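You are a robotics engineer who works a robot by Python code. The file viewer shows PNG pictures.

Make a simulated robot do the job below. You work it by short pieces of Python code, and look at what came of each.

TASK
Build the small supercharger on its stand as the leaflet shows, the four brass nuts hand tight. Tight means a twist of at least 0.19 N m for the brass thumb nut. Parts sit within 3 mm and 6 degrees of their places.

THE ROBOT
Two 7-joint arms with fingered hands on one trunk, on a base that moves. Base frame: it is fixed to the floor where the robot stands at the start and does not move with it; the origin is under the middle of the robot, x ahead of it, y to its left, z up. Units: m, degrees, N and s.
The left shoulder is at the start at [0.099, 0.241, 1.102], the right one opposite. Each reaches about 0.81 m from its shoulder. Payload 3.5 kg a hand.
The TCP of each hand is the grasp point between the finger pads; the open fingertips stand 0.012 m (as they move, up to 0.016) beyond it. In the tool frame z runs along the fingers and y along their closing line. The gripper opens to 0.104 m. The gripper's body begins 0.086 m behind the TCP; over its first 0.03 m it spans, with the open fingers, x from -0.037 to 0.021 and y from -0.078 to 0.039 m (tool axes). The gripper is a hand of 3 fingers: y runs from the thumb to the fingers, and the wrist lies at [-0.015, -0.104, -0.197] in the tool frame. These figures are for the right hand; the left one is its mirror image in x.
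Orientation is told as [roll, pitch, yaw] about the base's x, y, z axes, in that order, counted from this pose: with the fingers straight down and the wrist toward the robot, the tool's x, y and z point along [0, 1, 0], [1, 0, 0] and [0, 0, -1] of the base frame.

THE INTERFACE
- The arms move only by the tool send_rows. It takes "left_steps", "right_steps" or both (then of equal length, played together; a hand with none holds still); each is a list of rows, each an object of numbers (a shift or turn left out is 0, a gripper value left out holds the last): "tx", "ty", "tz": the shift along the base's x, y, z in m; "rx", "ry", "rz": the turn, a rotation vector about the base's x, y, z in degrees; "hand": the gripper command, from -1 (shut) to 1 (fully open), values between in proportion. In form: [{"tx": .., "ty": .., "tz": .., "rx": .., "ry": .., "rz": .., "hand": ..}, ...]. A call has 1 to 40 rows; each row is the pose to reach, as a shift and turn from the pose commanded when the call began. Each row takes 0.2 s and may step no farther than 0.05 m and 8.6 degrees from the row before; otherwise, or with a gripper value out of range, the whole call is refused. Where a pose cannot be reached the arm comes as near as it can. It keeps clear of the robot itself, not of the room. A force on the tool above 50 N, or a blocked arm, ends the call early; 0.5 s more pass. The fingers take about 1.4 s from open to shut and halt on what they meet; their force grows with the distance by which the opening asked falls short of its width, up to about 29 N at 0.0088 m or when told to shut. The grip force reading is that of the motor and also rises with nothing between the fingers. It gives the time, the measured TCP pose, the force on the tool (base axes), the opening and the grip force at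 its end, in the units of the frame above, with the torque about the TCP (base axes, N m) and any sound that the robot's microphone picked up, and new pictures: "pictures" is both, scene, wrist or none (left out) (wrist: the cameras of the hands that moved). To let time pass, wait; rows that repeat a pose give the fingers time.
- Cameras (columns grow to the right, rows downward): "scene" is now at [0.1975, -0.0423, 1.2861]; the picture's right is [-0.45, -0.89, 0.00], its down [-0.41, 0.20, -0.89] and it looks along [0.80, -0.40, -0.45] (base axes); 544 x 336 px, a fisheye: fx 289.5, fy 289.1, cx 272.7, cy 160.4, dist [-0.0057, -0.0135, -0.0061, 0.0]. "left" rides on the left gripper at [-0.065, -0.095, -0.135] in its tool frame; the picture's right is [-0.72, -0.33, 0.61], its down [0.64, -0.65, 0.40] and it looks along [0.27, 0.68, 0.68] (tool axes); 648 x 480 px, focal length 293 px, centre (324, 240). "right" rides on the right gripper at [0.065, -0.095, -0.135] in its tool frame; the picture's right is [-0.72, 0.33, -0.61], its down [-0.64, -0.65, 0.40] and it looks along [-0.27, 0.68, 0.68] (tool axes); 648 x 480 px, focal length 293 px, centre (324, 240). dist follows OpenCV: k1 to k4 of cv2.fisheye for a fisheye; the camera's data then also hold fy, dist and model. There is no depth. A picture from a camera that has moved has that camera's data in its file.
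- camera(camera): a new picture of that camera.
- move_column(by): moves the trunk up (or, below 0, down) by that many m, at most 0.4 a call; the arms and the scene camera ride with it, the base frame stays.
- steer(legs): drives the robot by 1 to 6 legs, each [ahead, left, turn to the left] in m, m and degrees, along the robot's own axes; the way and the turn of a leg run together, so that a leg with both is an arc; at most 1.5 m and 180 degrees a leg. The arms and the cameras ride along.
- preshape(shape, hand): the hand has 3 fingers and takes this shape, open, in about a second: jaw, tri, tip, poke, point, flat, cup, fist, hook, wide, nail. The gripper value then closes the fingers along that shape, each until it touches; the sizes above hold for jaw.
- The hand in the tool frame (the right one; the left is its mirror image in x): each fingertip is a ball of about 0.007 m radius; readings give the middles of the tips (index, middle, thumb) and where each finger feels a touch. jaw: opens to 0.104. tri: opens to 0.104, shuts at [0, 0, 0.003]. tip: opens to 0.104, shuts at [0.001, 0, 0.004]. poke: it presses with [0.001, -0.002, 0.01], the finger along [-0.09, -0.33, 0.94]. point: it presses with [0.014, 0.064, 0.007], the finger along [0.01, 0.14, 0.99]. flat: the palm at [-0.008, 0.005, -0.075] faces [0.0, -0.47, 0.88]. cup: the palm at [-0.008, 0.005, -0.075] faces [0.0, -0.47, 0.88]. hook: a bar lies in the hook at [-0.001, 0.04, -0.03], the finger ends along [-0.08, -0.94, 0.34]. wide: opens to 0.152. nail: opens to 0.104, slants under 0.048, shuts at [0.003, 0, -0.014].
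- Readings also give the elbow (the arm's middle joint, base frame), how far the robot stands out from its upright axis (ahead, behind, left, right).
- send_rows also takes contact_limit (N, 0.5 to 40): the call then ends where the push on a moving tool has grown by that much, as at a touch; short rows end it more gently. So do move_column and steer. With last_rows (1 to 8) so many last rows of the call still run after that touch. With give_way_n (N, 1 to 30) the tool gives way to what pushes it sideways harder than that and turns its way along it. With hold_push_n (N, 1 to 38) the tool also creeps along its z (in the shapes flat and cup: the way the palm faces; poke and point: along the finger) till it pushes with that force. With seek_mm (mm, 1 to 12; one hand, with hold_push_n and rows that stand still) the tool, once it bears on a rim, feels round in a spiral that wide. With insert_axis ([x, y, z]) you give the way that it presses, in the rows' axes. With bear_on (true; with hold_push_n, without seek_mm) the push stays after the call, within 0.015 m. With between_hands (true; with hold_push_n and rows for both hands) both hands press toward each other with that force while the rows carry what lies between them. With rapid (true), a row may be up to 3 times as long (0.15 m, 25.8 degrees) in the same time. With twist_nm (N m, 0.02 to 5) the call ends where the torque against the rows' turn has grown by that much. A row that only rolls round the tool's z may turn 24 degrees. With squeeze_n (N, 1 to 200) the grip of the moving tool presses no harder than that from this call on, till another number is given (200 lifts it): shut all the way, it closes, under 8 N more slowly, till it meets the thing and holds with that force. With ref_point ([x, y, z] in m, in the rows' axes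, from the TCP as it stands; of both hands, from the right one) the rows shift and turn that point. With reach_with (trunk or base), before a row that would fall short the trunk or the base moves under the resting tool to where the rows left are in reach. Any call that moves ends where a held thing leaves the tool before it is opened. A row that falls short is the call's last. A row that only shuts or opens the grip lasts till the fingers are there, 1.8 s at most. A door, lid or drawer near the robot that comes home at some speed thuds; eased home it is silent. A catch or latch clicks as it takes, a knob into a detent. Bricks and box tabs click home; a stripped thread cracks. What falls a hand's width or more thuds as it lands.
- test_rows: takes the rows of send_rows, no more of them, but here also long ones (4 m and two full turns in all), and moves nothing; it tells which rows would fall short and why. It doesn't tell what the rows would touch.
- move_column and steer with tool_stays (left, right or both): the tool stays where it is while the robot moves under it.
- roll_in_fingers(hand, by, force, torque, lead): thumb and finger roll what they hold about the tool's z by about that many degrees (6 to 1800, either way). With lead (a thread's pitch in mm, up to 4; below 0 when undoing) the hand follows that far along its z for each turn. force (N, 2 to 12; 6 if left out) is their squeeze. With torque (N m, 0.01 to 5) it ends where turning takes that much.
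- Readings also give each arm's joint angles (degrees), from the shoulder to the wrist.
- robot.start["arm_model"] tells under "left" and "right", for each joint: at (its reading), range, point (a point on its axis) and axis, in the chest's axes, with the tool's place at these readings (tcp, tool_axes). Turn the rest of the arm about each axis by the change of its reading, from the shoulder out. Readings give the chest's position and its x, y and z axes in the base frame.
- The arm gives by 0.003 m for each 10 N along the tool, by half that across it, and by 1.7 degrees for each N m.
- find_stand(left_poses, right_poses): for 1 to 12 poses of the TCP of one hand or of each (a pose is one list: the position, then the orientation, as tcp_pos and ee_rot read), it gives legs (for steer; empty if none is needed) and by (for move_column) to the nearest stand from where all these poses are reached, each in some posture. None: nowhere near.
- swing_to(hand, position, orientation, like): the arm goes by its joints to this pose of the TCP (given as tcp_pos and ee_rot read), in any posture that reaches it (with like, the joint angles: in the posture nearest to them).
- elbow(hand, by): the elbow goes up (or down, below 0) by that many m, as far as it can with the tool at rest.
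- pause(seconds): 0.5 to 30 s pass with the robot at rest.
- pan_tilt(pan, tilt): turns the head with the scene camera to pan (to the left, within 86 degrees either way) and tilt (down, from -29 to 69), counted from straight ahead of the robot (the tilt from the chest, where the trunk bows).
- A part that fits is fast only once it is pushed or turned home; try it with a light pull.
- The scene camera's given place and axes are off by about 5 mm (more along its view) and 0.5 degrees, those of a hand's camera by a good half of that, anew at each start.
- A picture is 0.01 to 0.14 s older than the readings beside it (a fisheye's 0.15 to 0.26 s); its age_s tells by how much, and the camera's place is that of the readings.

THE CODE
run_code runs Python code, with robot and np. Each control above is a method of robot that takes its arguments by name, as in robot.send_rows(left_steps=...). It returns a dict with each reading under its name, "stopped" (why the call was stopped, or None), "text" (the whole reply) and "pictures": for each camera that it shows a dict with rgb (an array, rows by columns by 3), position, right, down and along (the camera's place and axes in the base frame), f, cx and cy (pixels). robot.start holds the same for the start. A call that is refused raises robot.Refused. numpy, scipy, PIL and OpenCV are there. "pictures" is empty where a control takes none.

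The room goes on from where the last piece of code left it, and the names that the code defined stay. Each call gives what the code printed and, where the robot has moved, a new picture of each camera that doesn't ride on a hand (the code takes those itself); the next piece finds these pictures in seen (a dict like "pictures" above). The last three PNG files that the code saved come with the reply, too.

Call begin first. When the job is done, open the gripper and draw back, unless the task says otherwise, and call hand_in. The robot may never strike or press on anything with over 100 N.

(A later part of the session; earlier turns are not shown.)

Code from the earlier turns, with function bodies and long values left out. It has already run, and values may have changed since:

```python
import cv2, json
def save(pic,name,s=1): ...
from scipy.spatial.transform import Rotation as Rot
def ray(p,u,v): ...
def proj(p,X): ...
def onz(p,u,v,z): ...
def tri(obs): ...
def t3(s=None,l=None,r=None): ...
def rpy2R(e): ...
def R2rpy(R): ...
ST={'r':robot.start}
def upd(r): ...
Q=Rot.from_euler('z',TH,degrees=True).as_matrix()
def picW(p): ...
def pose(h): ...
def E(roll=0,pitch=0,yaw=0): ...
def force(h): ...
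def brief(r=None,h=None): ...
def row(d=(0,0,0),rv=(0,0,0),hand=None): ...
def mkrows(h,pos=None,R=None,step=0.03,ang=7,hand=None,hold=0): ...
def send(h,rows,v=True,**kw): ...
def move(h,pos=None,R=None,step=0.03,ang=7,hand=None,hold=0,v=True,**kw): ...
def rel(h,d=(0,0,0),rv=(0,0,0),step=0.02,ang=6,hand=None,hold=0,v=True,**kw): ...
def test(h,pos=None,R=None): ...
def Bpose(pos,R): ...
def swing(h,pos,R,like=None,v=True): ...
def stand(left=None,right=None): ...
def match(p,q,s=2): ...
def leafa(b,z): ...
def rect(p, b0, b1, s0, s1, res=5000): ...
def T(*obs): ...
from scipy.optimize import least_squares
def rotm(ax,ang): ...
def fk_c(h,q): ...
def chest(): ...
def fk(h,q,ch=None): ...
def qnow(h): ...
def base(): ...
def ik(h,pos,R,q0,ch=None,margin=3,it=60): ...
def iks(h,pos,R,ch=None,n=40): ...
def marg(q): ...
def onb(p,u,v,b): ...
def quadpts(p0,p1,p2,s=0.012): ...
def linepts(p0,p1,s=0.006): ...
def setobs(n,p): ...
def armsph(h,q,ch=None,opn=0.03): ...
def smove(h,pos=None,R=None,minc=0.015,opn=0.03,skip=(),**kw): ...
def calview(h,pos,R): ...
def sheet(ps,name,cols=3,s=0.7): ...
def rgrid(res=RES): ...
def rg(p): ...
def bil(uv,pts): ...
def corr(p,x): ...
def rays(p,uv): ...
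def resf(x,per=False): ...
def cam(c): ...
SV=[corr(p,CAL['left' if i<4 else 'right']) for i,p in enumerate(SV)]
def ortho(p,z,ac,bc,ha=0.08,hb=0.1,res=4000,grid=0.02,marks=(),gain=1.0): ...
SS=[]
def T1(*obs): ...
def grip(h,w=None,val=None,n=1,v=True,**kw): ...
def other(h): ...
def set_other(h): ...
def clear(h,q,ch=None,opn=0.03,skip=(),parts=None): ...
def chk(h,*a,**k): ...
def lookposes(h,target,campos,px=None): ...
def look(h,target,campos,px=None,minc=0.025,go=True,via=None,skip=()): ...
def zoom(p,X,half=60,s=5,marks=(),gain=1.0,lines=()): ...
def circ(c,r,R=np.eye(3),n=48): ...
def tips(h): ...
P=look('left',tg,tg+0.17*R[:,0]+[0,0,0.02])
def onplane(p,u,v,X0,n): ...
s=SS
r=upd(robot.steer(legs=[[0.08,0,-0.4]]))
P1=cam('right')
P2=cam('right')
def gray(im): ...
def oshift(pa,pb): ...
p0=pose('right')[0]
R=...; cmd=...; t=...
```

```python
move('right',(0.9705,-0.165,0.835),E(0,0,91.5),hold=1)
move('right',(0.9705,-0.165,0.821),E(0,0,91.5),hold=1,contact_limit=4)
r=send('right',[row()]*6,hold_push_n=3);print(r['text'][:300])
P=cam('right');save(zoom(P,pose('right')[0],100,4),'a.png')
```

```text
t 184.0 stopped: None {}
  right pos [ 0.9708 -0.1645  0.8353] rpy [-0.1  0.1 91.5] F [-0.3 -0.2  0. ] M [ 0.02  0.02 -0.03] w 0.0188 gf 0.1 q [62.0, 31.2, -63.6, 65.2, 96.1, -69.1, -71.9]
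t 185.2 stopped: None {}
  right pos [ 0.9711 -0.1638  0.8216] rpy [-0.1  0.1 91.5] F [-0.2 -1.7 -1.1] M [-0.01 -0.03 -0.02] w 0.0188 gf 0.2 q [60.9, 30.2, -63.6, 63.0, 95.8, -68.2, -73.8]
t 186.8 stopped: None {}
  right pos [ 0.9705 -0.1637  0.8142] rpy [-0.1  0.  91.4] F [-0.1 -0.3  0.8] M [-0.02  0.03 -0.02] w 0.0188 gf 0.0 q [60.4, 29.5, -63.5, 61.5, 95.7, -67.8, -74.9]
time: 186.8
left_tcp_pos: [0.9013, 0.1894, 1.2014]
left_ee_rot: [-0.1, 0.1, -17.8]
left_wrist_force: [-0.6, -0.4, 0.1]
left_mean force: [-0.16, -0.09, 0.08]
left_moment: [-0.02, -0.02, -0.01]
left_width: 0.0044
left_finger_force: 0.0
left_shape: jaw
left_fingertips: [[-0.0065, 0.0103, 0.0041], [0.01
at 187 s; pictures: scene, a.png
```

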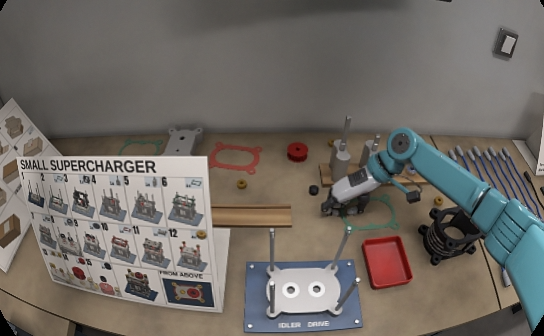

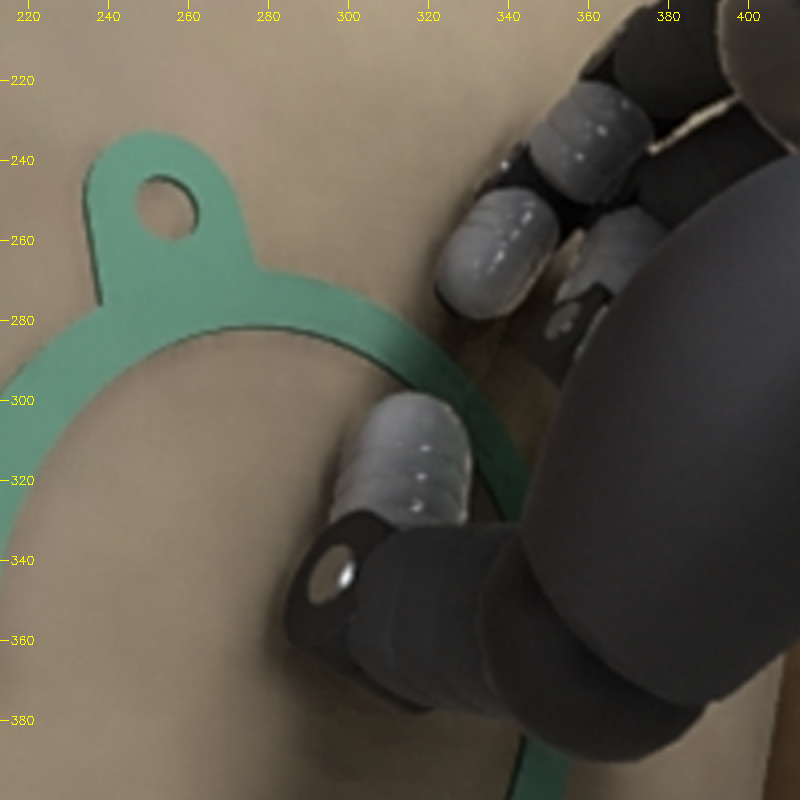

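```python
def extra(r,h=None):
    base_keys=set(robot.start.keys())|{'text'}
    known=[k for k in base_keys]
    out=[l for l in r['text'].split('\n') if l.split(':')[0] not in base_keys and not(h and l.startswith(other(h)+'_'))]
    if out:print('   >',' | '.join(out))
def send(h,rows,v=True,**kw):
    for k in('ref_point','insert_axis'):
        if k in kw: kw[k]=[float(x) for x in Q@np.array(kw[k],float)]
    r=upd(robot.send_rows(**{h+'_steps':rows},**kw))
    if v or r['stopped']: brief(r,h);extra(r,h)
    elif 'sound' in r['text'] or 'short' in r['text']: extra(r,h)
    return r
def brief(r=None,h=None):
    r=r or ST['r']
    for h in ([h] if h else ['left','right']):
        p=Q.T@np.array(r[h+'_tcp_pos']);R=Q.T@rpy2R(r[h+'_ee_rot'])
        print(h[0],p,R2rpy(R).round(1),'F',(Q.T@np.array(r[h+'_wrist_force'])).round(1),'M',(Q.T@np.array(r[h+'_moment'])).round(2),'w',r[h+'_width'],'gf',r[h+'_finger_force'],'q',np.round(r[h+'_joint angles']).astype(int),('STOP '+str(r['stopped'])) if r.get('stopped') else '')
r=send('right',[row()]*6,hold_push_n=3)
r=send('right',[row(hand=-1)]*3,hold_push_n=3,squeeze_n=5);print(r['right_fingertips'])
Pa=cam('right')
r=rel('right',(0,0,0.012),step=0.004,hold=1);print(r['right_fingertips'])
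Pb=cam('right');sheet([zoom(Pa,(280,310),120,3),zoom(Pb,(280,310),120,3)],'a.png',2,1)
```

```text
r [ 0.9717 -0.163   0.8128] [-0.1  0.  91.4] F [-0.3  0.   2.7] M [ 0.08  0.02 -0.03] w 0.0188 gf 0.0 q [ 60  29 -63  61  96 -68 -75] 
   > right_mean force: [-0.15, 0.11, 2.87] | right_touch: [[0.0065, 0.0128, -0.007], -, -] | right joints allow a turn about the tool's z of: [210.0, -30.0]
r [ 0.9699 -0.1638  0.8147] [-0.1  0.  91.5] F [ 0.3 -0.2  2.9] M [0.05 0.01 0.01] w 0.0028 gf 5.4 q [ 60  30 -63  62  96 -68 -75] 
   > right_mean force: [-0.21, 0.08, 3.02] | right_touch: [[0.0017, 0.0045, -0.0081], -, [-0.0011, -0.0064, -0.0064]] | right joints allow a turn about the tool's z of: [210.0, -30.0]
[[0.0029, 0.0074, -0.0133], [-0.0084, -0.0046, -0.0546], [0.0019, -0.0113, -0.0155]]
r [ 0.9698 -0.164   0.8247] [-0.1  0.1 91.5] F [ 0.2 -0.  -0.5] M [0.03 0.03 0.  ] w 0.0028 gf 4.5 q [ 61  30 -63  64  96 -68 -73] 
   > right_touch: [[-0.0009, 0.0017, -0.008], -, [-0.0016, -0.0065, -0.0076]] | right joints allow a turn about the tool's z of: [220.0, -40.0]
[[0.0029, 0.0074, -0.0133], [-0.0073, -0.0042, -0.0572], [0.0019, -0.0113, -0.0155]]
at 191 s; pictures: scene, a.png
```

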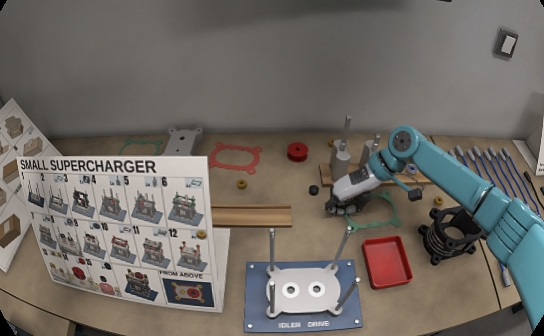

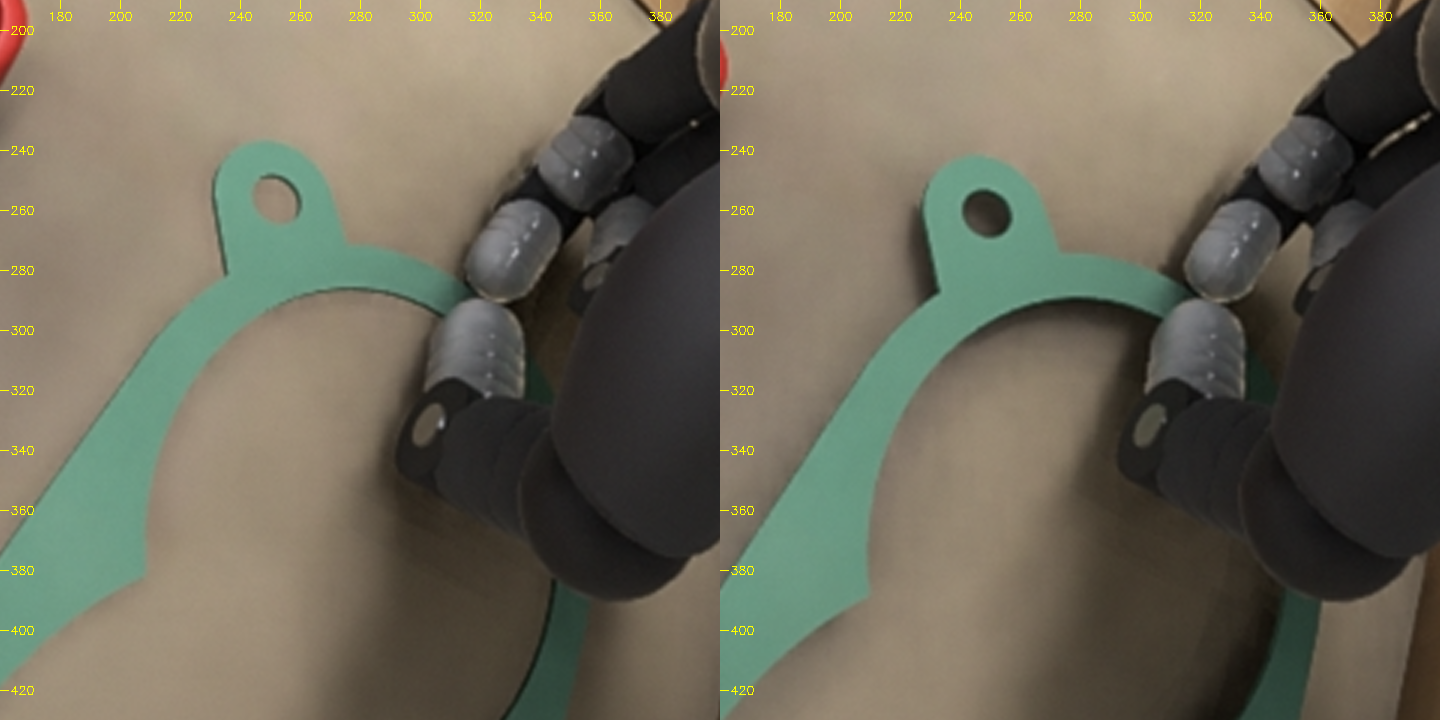

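```python
ZT=0.820
rel('right',(0,0,-0.005),step=0.003,v=False)
rel('right',(0.018,0.003,0),step=0.004,hold=1)
rel('right',(0,0,-0.005),step=0.002,contact_limit=3)
grip('right',0.018,n=2)
rel('right',(0,0,0.06),step=0.01,v=False)
smove('right',(0.955,-0.228,0.93),E(0,0,45),opn=0.02)
smove('right',(0.95,-0.228,0.90),E(0,0,2),opn=0.02,hold=2)
grip('right',0.025)
P=cam('right');sheet([P,ortho(P,0.8215,0.985,-0.228,0.06,0.08)],'a.png',2,1)
```

```text
r [ 0.9895 -0.1599  0.8186] [-0.1  0.  91.5] F [ 0.2 -1.1 -0.6] M [ 0.02 -0.    0.  ] w 0.0028 gf 5.2 q [ 63  26 -63  54  96 -70 -78] 
   > right_touch: [[-0.0003, 0.0022, -0.0074], -, [-0.0019, -0.0059, -0.0068]] | right joints allow a turn about the tool's z of: [200.0, -20.0]
r [ 0.9895 -0.1615  0.8153] [-0.1  0.  91.5] F [ 0.3 -0.5 -0.1] M [ 0.01 -0.03  0.01] w 0.0028 gf 4.8 q [ 62  25 -63  54  96 -70 -78] 
   > right_touch: [[-0.0012, 0.002, -0.0083], -, [-0.0023, -0.0059, -0.0072]] | right joints allow a turn about the tool's z of: [200.0, -20.0]
w 0.0178 gf 0.0 tips [[0.0039, 0.0161, -0.0133], [-0.0088, -0.0039, -0.048], [0.0018, -0.017, -0.0147]] {}
r [ 0.9574 -0.2287  0.928 ] [ 0.4 -0.2 45.2] F [0.9 0.1 0.5] M [-0.02 -0.01 -0.02] w 0.0178 gf 0.1 q [ 60  55 -59 103  74 -57  -5] 
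   > right joints allow a turn about the tool's z of: [170.0, -160.0]
r [ 0.9507 -0.2278  0.9007] [-0.1 -0.2  1.9] F [0.  1.3 1.4] M [ 0.01  0.   -0.04] w 0.0178 gf 0.0 q [ 52  51 -59 115  33 -74  56] 
   > right_mean force: [-0.38, -0.68, -0.02] | right joints allow a turn about the tool's z of: [120.0, -200.0]
w 0.0245 gf 0.0 tips [[0.0025, 0.0186, -0.0137], [-0.0088, -0.0039, -0.048], [0.0024, -0.0208, -0.0151]] {}
at 202 s; pictures: scene, a.png
```

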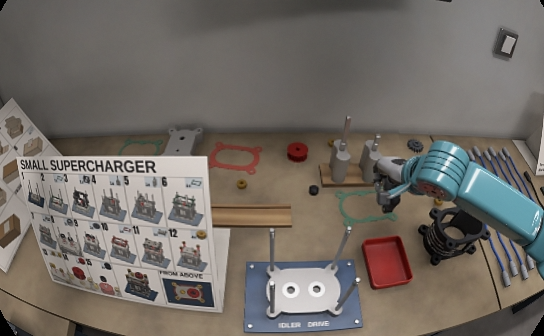

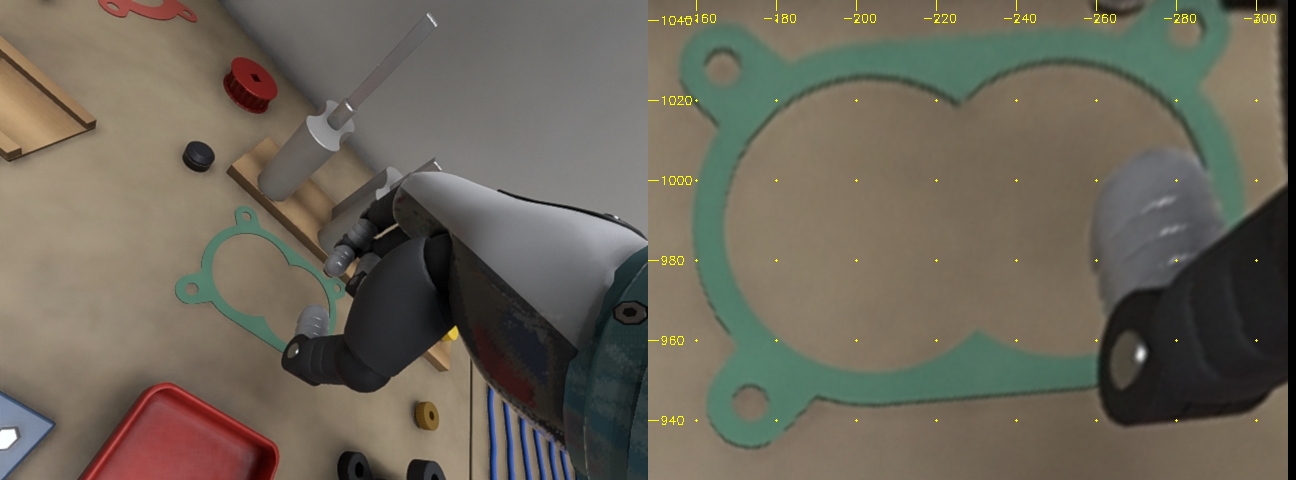

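```python
def nailpick(h,ab,R,zs,sq=5,push=3,lift=0.02):
    move(h,(ab[0],ab[1],zs+0.012),R,hold=1,step=0.02,v=False)
    move(h,(ab[0],ab[1],zs-0.002),R,hold=1,contact_limit=4)
    for i in range(3):
        r=send(h,[row()]*6,hold_push_n=push,v=False)
        if (Q.T@np.array(r[h+'_mean force']))[2]>push*0.6:break
    brief(r,h);extra(r,h)
    r=send(h,[row(hand=-1)]*3,hold_push_n=push,squeeze_n=sq)
    if lift: r=rel(h,(0,0,lift),step=0.005,hold=1)
    return r
nailpick('right',(0.9555,-0.232),E(0,0,4.5),ZT,lift=0.03)
P=cam('right');save(P,'a.png',1.5)
```

```text
r [ 0.9558 -0.231   0.8182] [0.1 0.1 4.8] F [-1.1  0.1  0.6] M [ 0.02 -0.04  0.06] w 0.0245 gf 0.0 q [ 46  48 -64 104  27 -60  54] 
   > right joints allow a turn about the tool's z of: [160.0, -140.0]
r [ 0.9571 -0.2304  0.8138] [0.2 0.  4.8] F [-1.2 -0.5  4.4] M [ 0.03 -0.04  0.03] w 0.0251 gf 0.1 q [ 46  48 -64 103  26 -59  54] 
   > right_mean force: [-0.82, -0.39, 3.18] | right_touch: [[0.0058, 0.0153, -0.0076], -, -] | right joints allow a turn about the tool's z of: [160.0, -130.0]
r [ 0.9576 -0.2308  0.8125] [0.1 0.  4.7] F [ 0.4 -1.1  3.6] M [-0.   -0.03  0.  ] w 0.0107 gf 4.9 q [ 46  48 -64 103  26 -59  54] 
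   > right_mean force: [0.35, -0.42, 3.6] | right_touch: [[0.0024, 0.0093, -0.0072], -, [-0.001, -0.0109, -0.007]] | right joints allow a turn about the tool's z of: [160.0, -130.0]
r [ 0.9549 -0.2301  0.8416] [0.1 0.1 4.8] F [ 0.2 -0.7  0.5] M [-0.02  0.03  0.04] w 0.01 gf 4.5 q [ 48  49 -62 107  29 -63  54] 
   > right_touch: [[-0.0005, 0.0072, -0.0066], -, [-0.0013, -0.0089, -0.007]] | right joints allow a turn about the tool's z of: [140.0, -160.0]
at 210 s; pictures: scene, a.png
```

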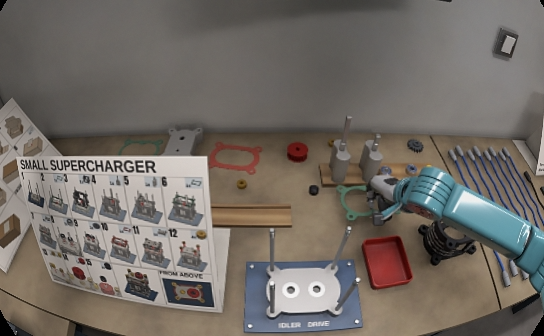

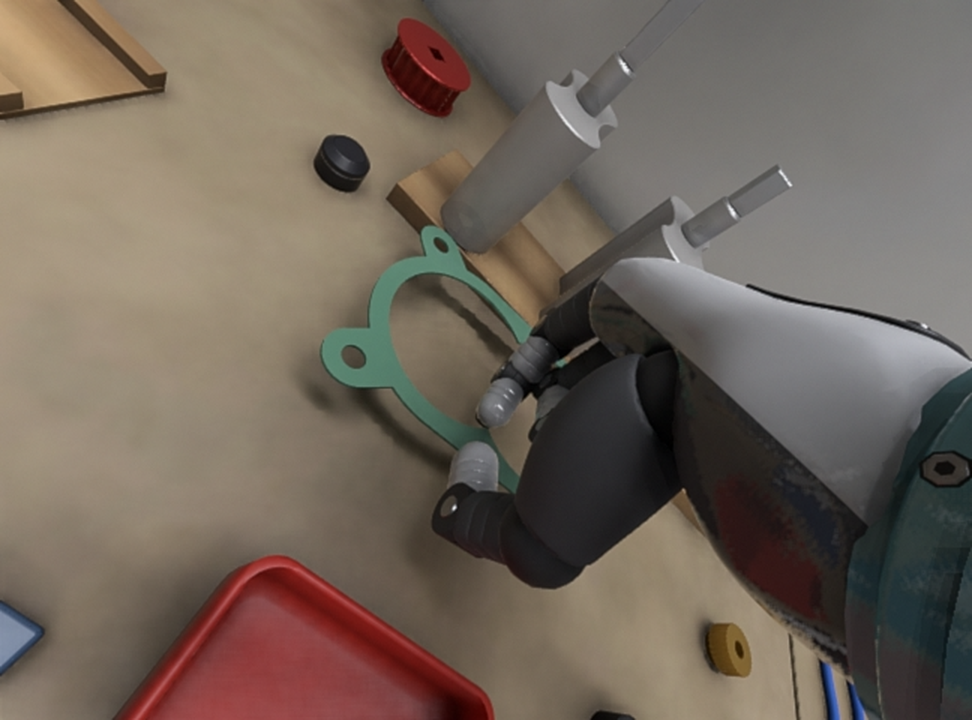

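```python
rel('right',(-0.02,0,0.03),step=0.008,v=False)
smove('right',(0.90,-0.22,1.06),E(0,0,0),opn=0.01,step=0.015,v=False)
r=upd(robot.steer(legs=[[-0.16,0.02,0.2]]));print(base(),r['stopped'])
smove('right',(0.7445,-0.058,1.02),E(0,0,0),opn=0.01,step=0.015,hold=2,minc=0.01)
PR=cam('right')
PL=look('left',(0.78,-0.058,1.01),(0.66,0.08,1.13))
sheet([PR,PL or PR],'a.png',2,1.1)
```

```text
[ 0.2893  0.0221 -0.1   ] None
r [ 0.7464 -0.0577  1.0201] [ 0.1 -0.2  0.2] F [-0.1  0.2 -0.4] M [-0.    0.01  0.04] w 0.0106 gf 2.9 q [  73   27  -66  123   39 -106   76] 
   > right_mean force: [0.11, 0.08, -0.43] | right_touch: [[0.0009, 0.0058, -0.0082], -, [0.0025, -0.0097, -0.0068]] | right joints allow a turn about the tool's z of: [100.0, -230.0]
look [0.7795 0.0593 1.0113] [-14. -13. -25.] (0.031, 'other', 'cam') [ 57.9  33.9 -54.2 119.4  40.5 -69.3  47.7]
at 222 s; pictures: scene, a.png
```

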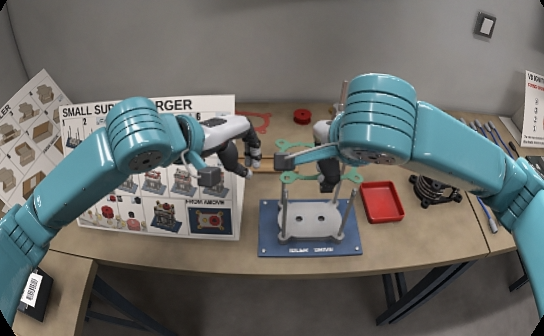

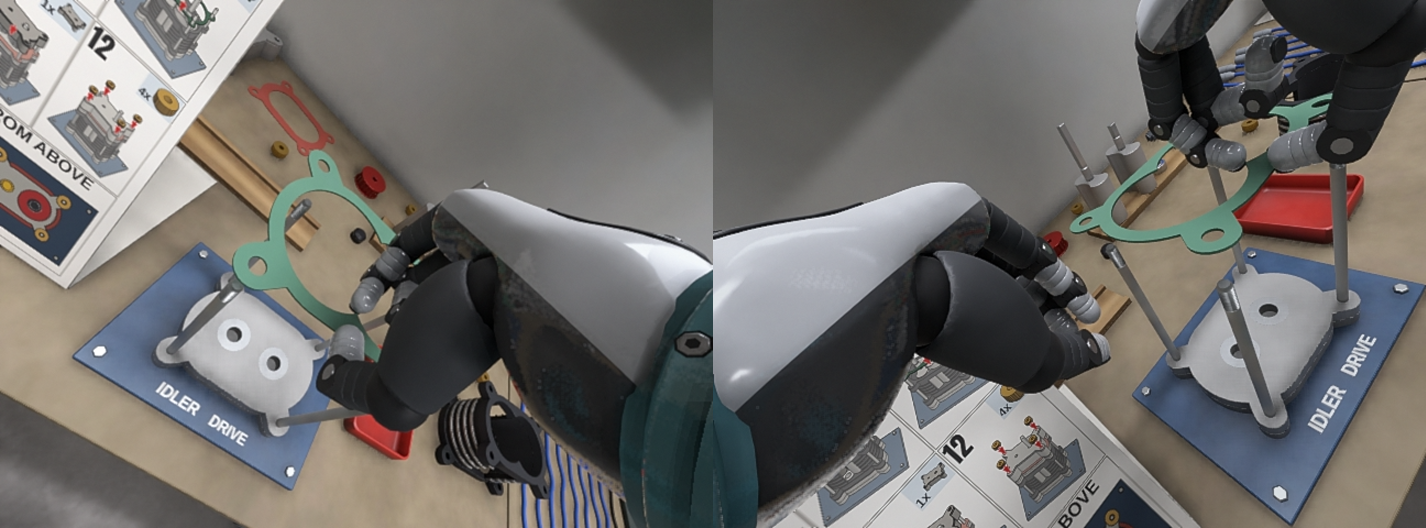

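```python
from scipy.ndimage import map_coordinates, gaussian_filter
SA,SB=0.042,0.058
def contour_from_sdf(f,res=0.0002,step=0.002):
    A,B=np.meshgrid(np.arange(-0.07,0.07,res),np.arange(-0.085,0.085,res),indexing='ij')
    m=(f(A,B)).astype(np.uint8);cs,hi=cv2.findContours(m,cv2.RETR_CCOMP,cv2.CHAIN_APPROX_NONE);out=[]
    for c,h_ in zip(cs,hi[0]):
        c=c[:,0].astype(float);P=np.c_[-0.07+c[:,1]*res,-0.085+c[:,0]*res]
        P=np.c_[gaussian_filter(P[:,0],2,mode='wrap'),gaussian_filter(P[:,1],2,mode='wrap')]
        area=0.5*np.sum(P[:,0]*np.roll(P[:,1],-1)-P[:,1]*np.roll(P[:,0],-1))
        if (area>0)!=(h_[3]<0):P=P[::-1]
        k=max(1,int(step/res*(0.4 if len(P)<300 else 0.85)));P=P[::k];out.append(np.c_[np.r_[P,P[:1]],np.zeros(len(P)+1)])
    return out
def segd(A,B,p,q):
    p=np.array(p);q=np.array(q);d=q-p;t=np.clip(((A-p[0])*d[0]+(B-p[1])*d[1])/(d@d),0,1);return np.hypot(A-p[0]-t*d[0],B-p[1]-t*d[1])
def outer(A,B,ro=0.045,re=0.011,rh=0.0046):
    A=abs(A);B=abs(B)
    return ((segd(A,B,(0,0),(0,0.024))<ro)|(segd(A,B,(0,0.024),(SA,SB))<re))&(np.hypot(A-SA,B-SB)>rh)
GASK=contour_from_sdf(lambda A,B:outer(A,B)&(np.hypot(A,abs(B)-0.024)>0.0373))
def xform(x,L):
    R=Rot.from_euler('xyz',x[3:6],degrees=True).as_matrix();return [np.array(x[:3])+l@R.T for l in L]
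def f_green(im): im=im.astype(float);return (im[...,1]-im[...,0])/(im.sum(-1)+40)*3
def f_red(im): im=im.astype(float);return (im[...,0]-im[...,1])/(im.sum(-1)+40)*3
def f_dark(im): return -np.log(im.astype(float).mean(-1)+15)
def f_light(im): return -f_dark(im)
def edgefit(pics,model,x0,feat,free=None,search=(8,5,3,2),thr=0.05,prior=None,signed=True,masks=None,v=True):
    x=np.array(x0,float);free=list(range(len(x))) if free is None else list(free)
    F=[gaussian_filter(feat(np.asarray(p['rgb'])),0.6) for p in pics]
    def pts(x,p):
        L=model(x,p);return np.concatenate([proj(p,(l[1:]+l[:-1])/2) for l in L]),np.concatenate([np.diff(proj(p,l),axis=0) for l in L])
    for s in search:
        obs=[]
        for ip,(p,f) in enumerate(zip(pics,F)):
            c,t=pts(x,p);t/=np.linalg.norm(t,axis=1)[:,None]+1e-9;n=np.c_[t[:,1],-t[:,0]] # inward
            d=np.arange(-s-1,s+1.01,0.25);S=c[:,None]+d[None,:,None]*n[:,None]
            pr=map_coordinates(f,[S[...,1],S[...,0]],order=1,mode='nearest');g=pr[:,8:]-pr[:,:-8];dd=d[4:-4]
            if not signed:g=abs(g)
            i=(g*np.exp(-0.5*(dd/(s*1.0))**2)).argmax(1);ar=np.arange(len(c))
            w=np.clip(g-0.6*g[ar,i][:,None],0,None)*(abs(dd[None]-dd[i][:,None])<1.6);off=(w*dd).sum(1)/(w.sum(1)+1e-9)
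            ok=(g[ar,i]>thr)&(c[:,0]>3)&(c[:,0]<f.shape[1]-3)&(c[:,1]>3)&(c[:,1]<f.shape[0]-3)&(abs(dd[i])<s)
            if masks and masks[ip] is not None: ok&=masks[ip][np.clip(c[:,1].astype(int),0,f.shape[0]-1),np.clip(c[:,0].astype(int),0,f.shape[1]-1)]==0
            obs.append((ok,c+off[:,None]*n,n))
        def res(y):
            xx=x.copy();xx[free]=y
            r=[((pts(xx,p)[0]-tg)*n).sum(1)[ok] for p,(ok,tg,n) in zip(pics,obs)]
            if prior is not None:r.append((xx-np.array(x0,float))/np.array(prior,float))
            return np.concatenate(r)
        sc=np.array([0.001 if (i<3 or i>5) else 1 for i in free])
        so=least_squares(res,x[free],loss='cauchy',f_scale=max(0.5,s/4),x_scale=sc,diff_step=None);x[free]=so.x
    if v:print('fit',x,'n',[int(o[0].sum()) for o in obs],'med',np.median(abs(so.fun)).round(2))
    return x
gm=lambda x,p=None:xform(x,GASK)
t,R=pose('right')
x0=[t[0]+0.0365,t[1],t[2]+0.007,0,0,0]
xr=edgefit([PR],gm,x0,f_green,search=(14,10,6,3,2));xl=edgefit([PL],gm,xr,f_green);xb=edgefit([PR,PL],gm,xr,f_green)
STUDS=[np.array([0.7812+a,-0.058+b,1.001]) for a,b in((-SA,SB),(SA,SB),(SA,-SB),(-SA,-SB))]
sheet([zoom(PR,(260,220),90,4,lines=gm(xb),marks=STUDS),zoom(PL,(440,190),120,3,lines=gm(xb),marks=STUDS)],'a.png',2,1)
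sheet([zoom(p,s_,20,8,marks=STUDS) for p in(PR,PL) for s_ in STUDS[:2]],'b.png',4,1)
```

```text
fit [ 0.7761 -0.0534  1.0315  4.7735 -0.9528  5.1261] n [346] med 0.74
fit [ 0.78   -0.0522  1.0283  4.7682  1.864   4.0885] n [387] med 0.94
fit [ 0.7782 -0.0531  1.0286  5.1702 -0.6355  5.2184] n [346, 248] med 0.83
at 222 s; pictures: a.png, b.png
```

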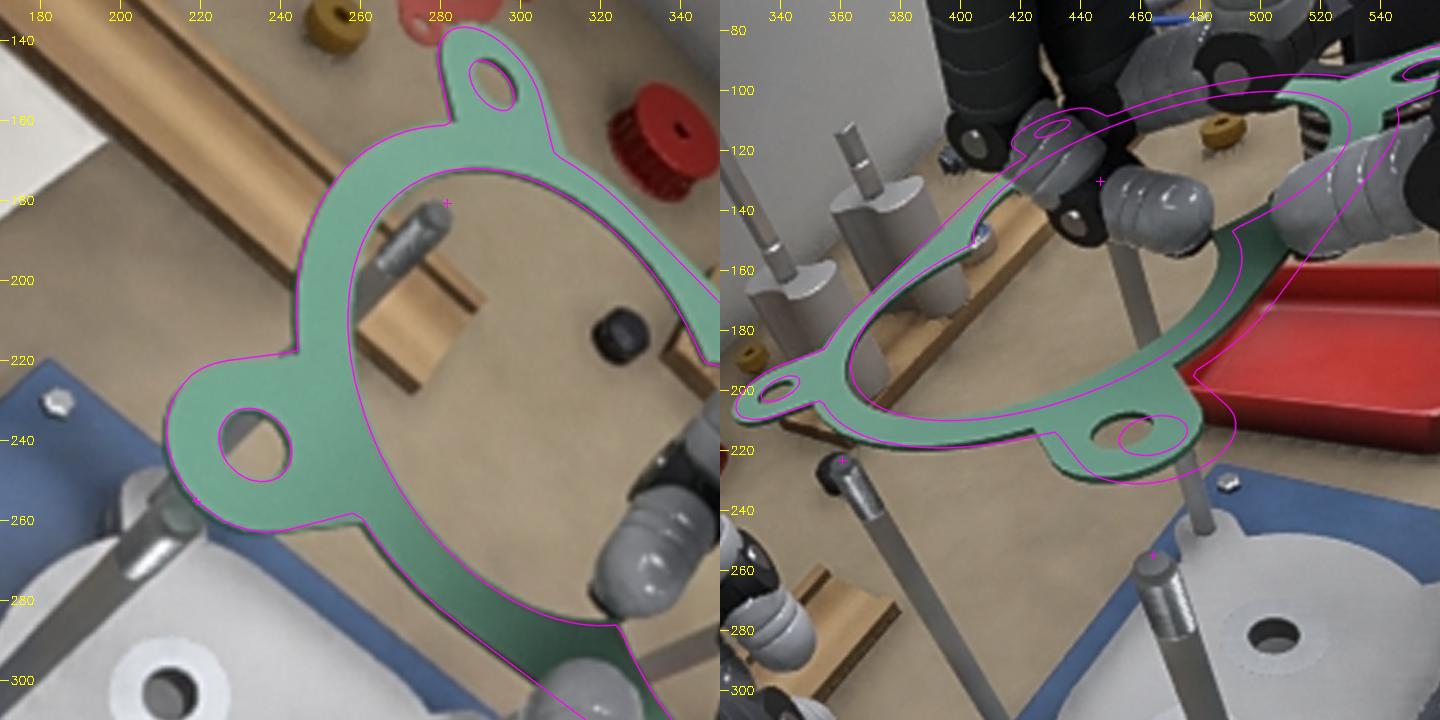

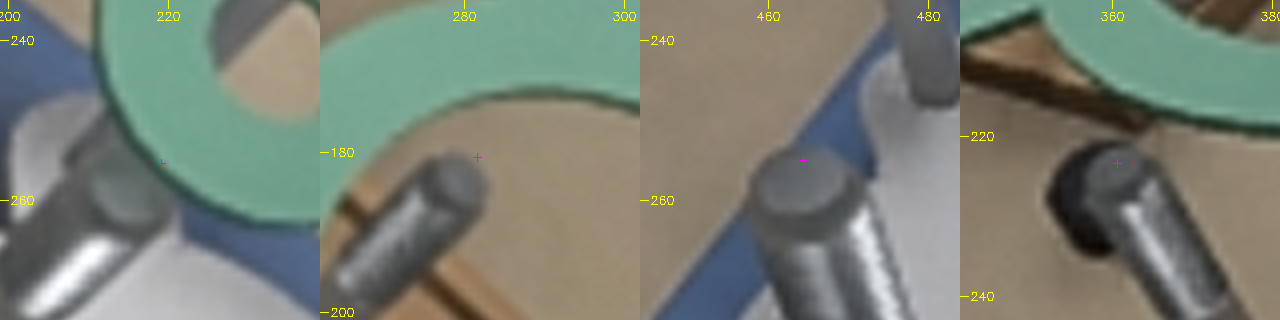

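```python
r=upd(robot.pause(seconds=1));brief(r);extra(r,'right')
PR2=cam('right');PL=cam('left')
xr=edgefit([PR2],gm,xb,f_green,search=(14,10,6,3,2));xl=edgefit([PL],gm,xr,f_green,search=(14,10,6,3,2));xb=edgefit([PR2,PL],gm,(xr+xl)/2,f_green)
sheet([zoom(PR2,(260,220),90,4,lines=gm(xr),marks=STUDS),zoom(PL,(440,190),120,3,lines=gm(xl),marks=STUDS)],'a.png',2,1)
print(T1((PR,215.5,258.5),(PL,464,257.5)),T1((PR,278.7,183.6),(PL,360.5,223.5)))
```

```text
l [0.7796 0.0594 1.0114] [-13.6 -12.7 -25. ] F [ 0.  -0.8 -0.6] M [0.02 0.03 0.  ] w 0.0044 gf 0.0 q [ 58  34 -54 120  40 -69  48] 
r [ 0.7464 -0.0576  1.0201] [ 0.1 -0.3  0.2] F [ 0.1  0.  -0.3] M [-0.   -0.03  0.04] w 0.0109 gf 3.5 q [  74   27  -66  123   40 -106   76] 
   > right_mean force: [-0.1, 0.15, 0.11] | right_touch: [[0.0002, 0.0072, -0.0077], -, [-0.0012, -0.0091, -0.0066]]
fit [ 0.7777 -0.054   1.0286  5.1123  2.5099  4.0028] n [341] med 0.72
fit [ 0.7821 -0.0535  1.0263  5.8055  0.7471  4.7153] n [425] med 0.9
fit [ 0.7809 -0.0539  1.0256  6.0276  1.3874  4.6344] n [336, 379] med 0.87
(array([0.7387, 0.0004, 0.9988]), [1.1, 1.1]) (array([0.8211, 0.0005, 1.0008]), [1.6, 1.6])
at 223 s; pictures: scene, a.png
```

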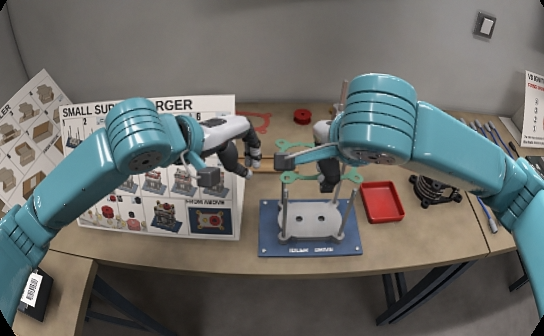

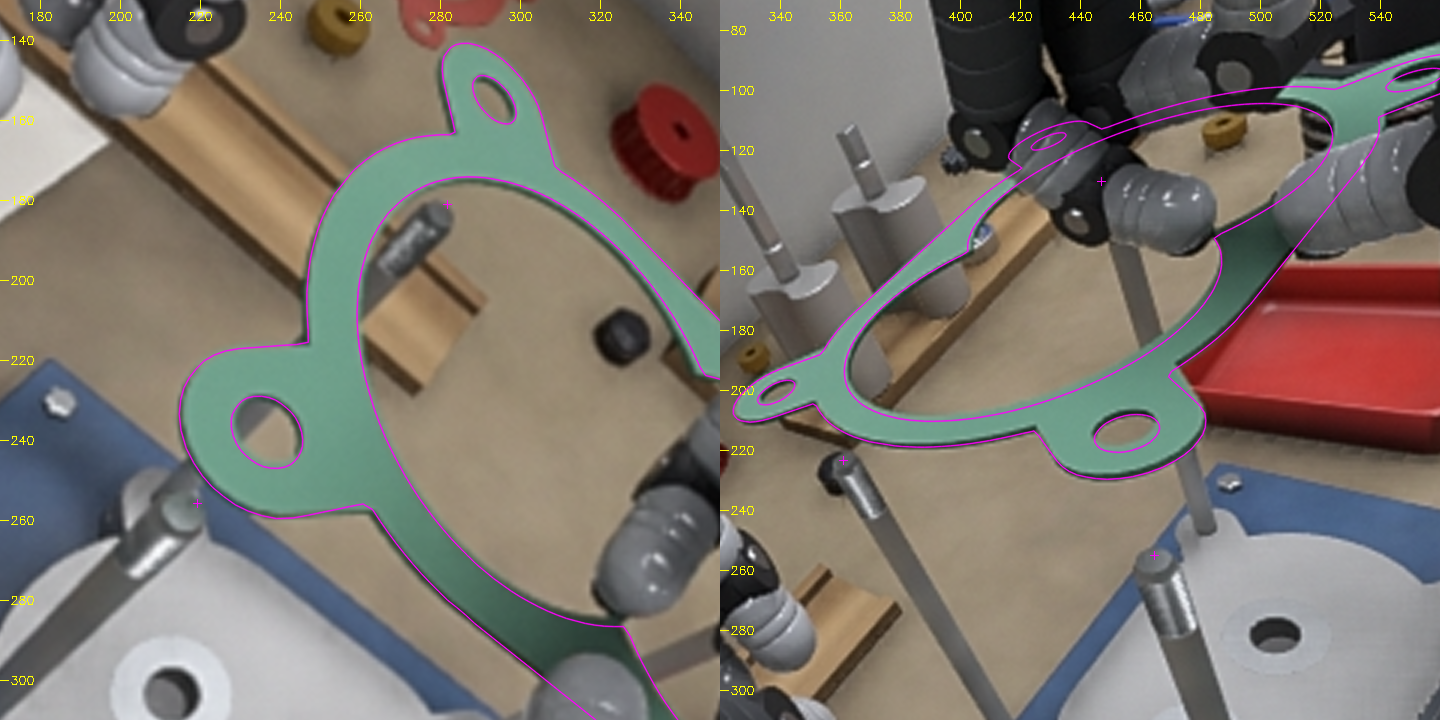

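```python
SC=np.array([0.7808,-0.0578]);SYAW=-0.2
def studs(z=1.0): return [np.r_[SC+Rot.from_euler('z',SYAW,degrees=True).as_matrix()[:2,:2]@[a,b],z] for a,b in((-SA,SB),(SA,SB),(SA,-SB),(-SA,-SB))]
STUDS=studs()
def bring(h,x,goal,step=0.004,ang=2,hold=1,v=True,**kw):
    "rigidly move the held part from pose x to pose goal (xyz, rpy)"
    t,R=pose(h);D=Rot.from_euler('xyz',goal[3:6],degrees=True)*Rot.from_euler('xyz',x[3:6],degrees=True).inv()
    tn=np.array(goal[:3])+D.apply(t-np.array(x[:3]))
    return move(h,tn,D.as_matrix()@R,step=step,ang=ang,hold=hold,v=v,**kw)
def gfit(x0,feat=f_green,model=None,show=True,half=45,s=4):
    global PR,PL
    model=model or gm
    PR=cam('right');PL=cam('left')
    xr=edgefit([PR],model,x0,feat,search=(12,8,5,3,2));xl=edgefit([PL],model,xr,feat,search=(12,8,5,3,2));xb=edgefit([PR,PL],model,(xr+xl)/2,feat)
    if show: sheet([zoom(p,s_,half,s,marks=STUDS,lines=model(xb)) for p,ss in((PR,(0,1)),(PL,(0,1,3)),) for s_ in[STUDS[i] for i in ss]],'a.png',3,1)
    return xb
g=np.r_[SC,1.009,0,0,SYAW]
bring('right',xb,g)
xb=gfit(g)
```

```text
r [ 0.7462 -0.0612  1.0024] [-5.9 -2.1 -4.5] F [-0.1  0.2  0.3] M [ 0.02 -0.02 -0.02] w 0.0109 gf 2.9 q [  82   25  -79  121   40 -108   86] 
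   > right_touch: [[0.0008, 0.0073, -0.0076], -, [0.0021, -0.0088, -0.0085]] | right joints allow a turn about the tool's z of: [90.0, -240.0]
fit [ 0.7779 -0.0583  1.0116 -1.7536  0.6504  0.6555] n [350] med 0.6
fit [ 0.7785 -0.0565  1.0123 -1.3331  0.7737  0.4142] n [424] med 0.78
fit [ 0.7815 -0.0587  1.0085 -1.9214 -0.3313  1.0621] n [350, 406] med 0.79
at 225 s; pictures: scene, a.png
```

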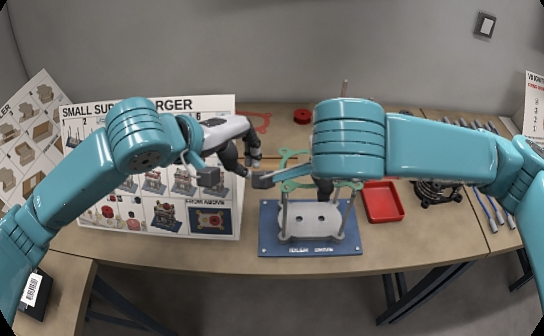

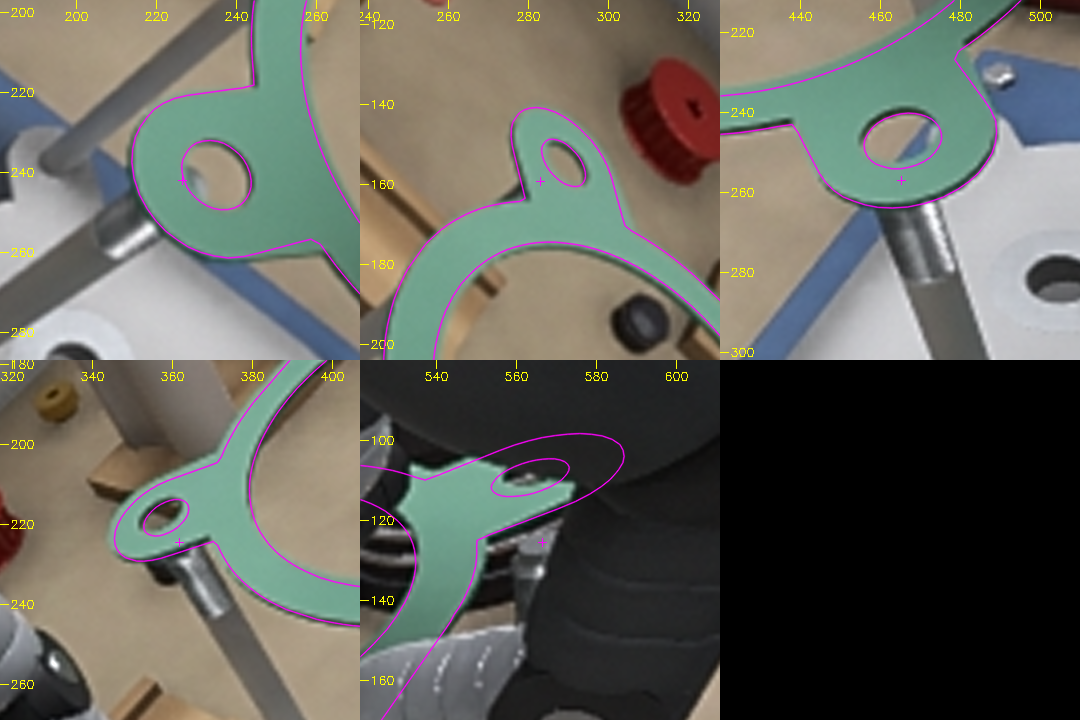

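```python
def slab(x,L,p,th=0.002,dil=0.0,sc=(1,1)):
    "silhouette of a slab: x is the pose of its underside"
    R=Rot.from_euler('xyz',x[3:6],degrees=True).as_matrix();c=R.T@(p['position']-np.array(x[:3]));out=[]
    for l in L:
        l=l*[sc[0],sc[1],1];t=np.gradient(l,axis=0);n=np.c_[t[:,1],-t[:,0],0*t[:,0]];n/=np.linalg.norm(n,axis=1)[:,None]+1e-12
        v=(c-l)[:,:2];f=(v*n[:,:2]).sum(1)/np.linalg.norm(v,axis=1);z=th*(0.5-0.5*np.tanh(f*8))
        out.append(np.array(x[:3])+(l+n*dil+z[:,None]*[0,0,1])@R.T)
    return out
gm2=lambda x,p:slab(x,GASK,p,x[6],x[7],(1+x[8]*10,1+x[9]*10))
for p,x0 in((SS[3],[0.9685,-0.229,0.82,0,0,1.5]),(P1,[0.9705,-0.228,0.82,0,0,1.5]),(P2,[0.9685,-0.229,0.82,0,0,1.5]),(SS[4],[0.9685,-0.229,0.82,0,0,1.5])):
    edgefit([p],gm2,x0+[0.002,0,0,0],f_green,free=[0,1,5,6,7,8,9])
edgefit([PR,PL],gm2,list(xb)+[0.002,0,0,0],f_green)
BASEP=contour_from_sdf(lambda A,B:outer(A,B,rh=0))
def f_blue(im): im=im.astype(float);return -(im[...,2]-im[...,0])/(im.sum(-1)+40)*3
def holes_model(x,p): return [circ((x[0],x[1]+s*0.024,x[2]),0.007) for s in(1,-1)]
for p in(SS[0],SS[1],SS[2],PR,PL): edgefit([p],holes_model,[0.781,-0.058,0.851],f_dark,free=[0,1],thr=0.15)
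```

```text
fit [ 0.9696 -0.2268  0.82    0.      0.      1.4818  0.0011  0.0001  0.0002 -0.    ] n [617] med 0.07
fit [ 0.9704 -0.2284  0.82    0.      0.      1.3906  0.001   0.0002  0.     -0.0001] n [405] med 0.09
fit [ 0.9688 -0.2292  0.82    0.      0.      1.5384  0.001   0.0002 -0.0002 -0.0001] n [319] med 0.12
fit [ 0.969  -0.2277  0.82    0.      0.      1.393   0.001   0.0001 -0.0003 -0.    ] n [575] med 0.09
fit [ 0.7823 -0.0608  1.007  -1.7504  0.8257  0.5591  0.0013  0.0002  0.0026  0.0023] n [348, 429] med 0.41
fit [ 0.7816 -0.0581  0.851 ] n [91] med 0.12
fit [ 0.7807 -0.0575  0.851 ] n [96] med 0.2
fit [ 0.7813 -0.058   0.851 ] n [96] med 0.27
fit [ 0.7796 -0.0583  0.851 ] n [96] med 0.18
fit [ 0.7807 -0.0567  0.851 ] n [74] med 0.13
at 225 s; pictures: none, as the robot has not moved
```

```python
def f_col(im): return np.log(im.astype(float)+20)
def edgefit(pics,model,x0,feat,free=None,search=(8,5,3,2),thr=0.05,prior=None,masks=None,v=True,ret=False):
    x=np.array(x0,float);free=list(range(len(x))) if free is None else list(free)
    F=[]
    for p in pics:
        f=feat(np.asarray(p['rgb']));F.append(gaussian_filter(f,(0.6,0.6,0)[:f.ndim]))
    def pts(x,p):
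        L=[proj(p,l) for l in model(x,p)];return np.concatenate([(l[1:]+l[:-1])/2 for l in L]),np.concatenate([np.diff(l,axis=0) for l in L])
    for s in search:
        obs=[]
        for ip,(p,f) in enumerate(zip(pics,F)):
            c,t=pts(x,p);t/=np.linalg.norm(t,axis=1)[:,None]+1e-9;n=np.c_[t[:,1],-t[:,0]]
            d=np.arange(-s-1,s+1.01,0.25);S=c[:,None]+d[None,:,None]*n[:,None];dd=d[4:-4]
            if f.ndim==2:
                pr=map_coordinates(f,[S[...,1],S[...,0]],order=1,mode='nearest');g=pr[:,8:]-pr[:,:-8]
            else:
                pr=np.stack([map_coordinates(f[...,k],[S[...,1],S[...,0]],order=1,mode='nearest') for k in range(3)],-1);g=pr[:,8:]-pr[:,:-8]
                m=g.mean(-1,keepdims=True);g=np.sqrt(m[...,0]**2+4*((g-m)**2).sum(-1))
            i=(g*np.exp(-0.5*(dd/(s*1.0))**2)).argmax(1);ar=np.arange(len(c))
            w=np.clip(g-0.6*g[ar,i][:,None],0,None)*(abs(dd[None]-dd[i][:,None])<1.6);off=(w*dd).sum(1)/(w.sum(1)+1e-9)
            ok=(g[ar,i]>thr)&(c[:,0]>3)&(c[:,0]<f.shape[1]-3)&(c[:,1]>3)&(c[:,1]<f.shape[0]-3)&(abs(dd[i])<s)
            mk=masks[ip] if masks else HMASK.get(p.get('name'))
            if mk is not None: ok&=mk[np.clip(c[:,1].astype(int),0,f.shape[0]-1),np.clip(c[:,0].astype(int),0,f.shape[1]-1)]==0
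            obs.append((ok,c+off[:,None]*n,n))
        def res(y):
            xx=x.copy();xx[free]=y
            r=np.concatenate([((pts(xx,p)[0]-tg)*n).sum(1)[ok] for p,(ok,tg,n) in zip(pics,obs)])
            k=max(0.5,s/4);r=np.sign(r)*k*np.sqrt(np.log1p((r/k)**2))
            if prior is not None:r=np.r_[r,((xx-np.array(x0,float))/np.array(prior,float))[free]]
            return r
        sc=np.array([0.001 if (i<3 or i>5) else 1 for i in free])
        so=least_squares(res,x[free],x_scale=sc,max_nfev=25);x[free]=so.x
    if v:print('fit',x,'n',[int(o[0].sum()) for o in obs],'med',np.median(abs(so.fun)).round(2))
    return (x,float(np.median(abs(so.fun))),sum(int(o[0].sum()) for o in obs)) if ret else x
m=np.zeros((480,648),np.uint8);cv2.fillPoly(m,[np.array([[395,185],[420,168],[648,235],[648,480],[540,480],[450,330],[380,390],[345,370],[345,300],[400,240]])],1)
HMASK={'right':m,'left':m[:,::-1].copy()}
def cylsil(c,r,z0,z1,p,s=0.003,axis=None):
    ax=np.array([0,0,1.]) if axis is None else np.array(axis,float);c=np.array([c[0],c[1],0.]) if axis is None else np.array(c,float)
    v=p['position']-c;v=v-ax*(v@ax);d=np.linalg.norm(v);v/=d;w=np.cross(ax,v);k=r/d
    zs=np.linspace(z0,z1,max(2,int(abs(z1-z0)/s)))[:,None]
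    return [c+r*(k*v+np.sqrt(1-k*k)*w)+zs*ax,c+r*(k*v-np.sqrt(1-k*k)*w)+zs[::-1]*ax]
def rectl(ha,hb,z=0,s=0.004):
    c=np.array([[ha,hb,z],[-ha,hb,z],[-ha,-hb,z],[ha,-hb,z],[ha,hb,z]]);return [linepts(c[i],c[i+1],s) for i in range(4)]
# x: a,b,z(base plate top),roll,pitch,yaw, stud r, stud top, top r, blue z, blue ha, blue hb, outline dilation
def stand_model(x,p,parts=('studs','base','holes','blue'),z0=0.005):
    L=[];R=Rot.from_euler('xyz',x[3:6],degrees=True).as_matrix();o=np.array(x[:3])
    if 'studs' in parts:
        for a,b in((-SA,SB),(SA,SB),(SA,-SB),(-SA,-SB)):
            c=o+R@[a,b,0];L+=cylsil(c,x[6],z0,x[7]-0.003,p,axis=R[:,2],s=0.002 if z0<0.06 else 0.001);L.append(circ(c+R[:,2]*x[7],x[8],R,16))
    if 'base' in parts: L+=[l+0 for l in slab(x,BASEP,p,0,x[12])]
    if 'holes' in parts: L+=[circ(o+R@[0,s*0.024,0],0.007,R,24) for s in(1,-1)]
    if 'blue' in parts: L+=xform(x,rectl(x[10],x[11],x[9]))
    return L
XS=np.array([0.7811,-0.0578,0.851,0,0,-0.2,0.004,0.149,0.003,-0.025,0.075,0.11,0.0])
fits=[edgefit([p],stand_model,XS,f_col,free=[0,1,2,5,6,7,8,9,10,11,12],thr=0.12,search=(5,3,2,2),prior=[.001,.001,.001,1,1,1]+[0.003]*7) for p in(SS[0],SS[1],SS[2],P1,PR,PL)]
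XS=np.median(fits,0);print(XS)
sheet([zoom(SS[0],(130,240),140,2,lines=stand_model(fits[0],SS[0])),zoom(SS[2],(150,320),140,2,lines=stand_model(fits[2],SS[2]))],'a.png',2,1.2)
```

```text
Traceback (most recent call last):
  File "code37", line 56, in <module>
    fits=[edgefit([p],stand_model,XS,f_col,free=[0,1,2,5,6,7,8,9,10,11,12],thr=0.12,search=(5,3,2,2),prior=[.001,.001,.001,1,1,1]+[0.003]*7) for p in(SS[0],SS[1],SS[2],P1,PR,PL)]
          ~~~~~~~^^^^^^^^^^^^^^^^^^^^^^^^^^^^^^^^^^^^^^^^^^^^^^^^^^^^^^^^^^^^^^^^^^^^^^^^^^^^^^^^^^^^^^^^^^^^^^^^^^^^^^^^^^^^^^^^^^^^^^^^^^^
  File "code37", line 33, in edgefit
    so=least_squares(res,x[free],x_scale=sc,max_nfev=25);x[free]=so.x
  File "code37", line 28, in res
    r=np.concatenate([((pts(xx,p)[0]-tg)*n).sum(1)[ok] for p,(ok,tg,n) in zip(pics,obs)])
                        ~~~~~~~~~~~~^~~
ValueError: operands could not be broadcast together with shapes (1139,2) (1137,2)
at 225 s; pictures: none, as the robot has not moved
```

```python
def cylsil(c,r,z0,z1,p,n=20,axis=None):
    ax=np.array([0,0,1.]) if axis is None else np.array(axis,float);c=np.array([c[0],c[1],0.]) if axis is None else np.array(c,float)
    v=p['position']-c;v=v-ax*(v@ax);d=np.linalg.norm(v);v/=d;w=np.cross(ax,v);k=r/d
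    zs=np.linspace(z0,z1,n)[:,None]
    return [c+r*(k*v+np.sqrt(1-k*k)*w)+zs*ax,c+r*(k*v-np.sqrt(1-k*k)*w)+zs[::-1]*ax]
def rectl(ha,hb,z=0,n=40):
    c=np.array([[ha,hb,z],[-ha,hb,z],[-ha,-hb,z],[ha,-hb,z],[ha,hb,z]]);return [np.linspace(c[i],c[i+1],n) for i in range(4)]
def stand_model(x,p,parts=('studs','base','holes','blue'),z0=0.005):
    L=[];R=Rot.from_euler('xyz',x[3:6],degrees=True).as_matrix();o=np.array(x[:3])
    if 'studs' in parts:
        for a,b in((-SA,SB),(SA,SB),(SA,-SB),(-SA,-SB)):
            c=o+R@[a,b,0];L+=cylsil(c,x[6],z0,x[7]-0.003,p,axis=R[:,2],n=50 if z0<0.06 else 25);L.append(circ(c+R[:,2]*x[7],x[8],R,16))
    if 'base' in parts: L+=slab(x,BASEP,p,0,x[12])
    if 'holes' in parts: L+=[circ(o+R@[0,s*0.024,0],0.007,R,24) for s in(1,-1)]
    if 'blue' in parts: L+=xform(x,rectl(x[10],x[11],x[9]))
    return L
fits=[edgefit([p],stand_model,XS,f_col,free=[0,1,2,5,6,7,8,9,10,11,12],thr=0.12,search=(5,3,2,2),prior=[.001,.001,.001,1,1,1]+[0.003]*7) for p in(SS[0],SS[1],SS[2],P1,PR,PL)]
XS=np.median(fits,0);print(XS)
sheet([zoom(SS[0],(130,240),140,2,lines=stand_model(fits[0],SS[0])),zoom(SS[2],(150,320),140,2,lines=stand_model(fits[2],SS[2]))],'a.png',2,1.2)
```

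```text
fit [ 0.7817 -0.0579  0.8512  0.      0.     -0.5547  0.0037  0.1494  0.0032 -0.0235  0.0779  0.11    0.0002] n [878] med 0.15
fit [ 0.7808 -0.0577  0.8512  0.      0.     -0.5533  0.0037  0.1492  0.0031 -0.0368  0.0767  0.1163  0.0001] n [838] med 0.17
fit [ 0.7809 -0.058   0.8518  0.      0.     -0.6395  0.0038  0.1474  0.0032 -0.0239  0.0774  0.1094 -0.0003] n [872] med 0.19
fit [ 0.7822 -0.0574  0.8493  0.      0.     -0.6368  0.0038  0.1504  0.0028 -0.0163  0.0723  0.1121  0.0005] n [667] med 0.19
fit [ 0.7802 -0.0588  0.85    0.      0.     -0.6473  0.0037  0.1487  0.0034 -0.0238  0.0784  0.11    0.0002] n [753] med 0.12
fit [ 0.781  -0.0573  0.8504  0.      0.     -0.5155  0.0038  0.1512  0.005  -0.0242  0.0783  0.1105  0.0001] n [789] med 0.18
[ 0.781  -0.0578  0.8508  0.      0.     -0.5957  0.0037  0.1493  0.0032 -0.0239  0.0776  0.1102  0.0002]
at 225 s; pictures: a.png
```

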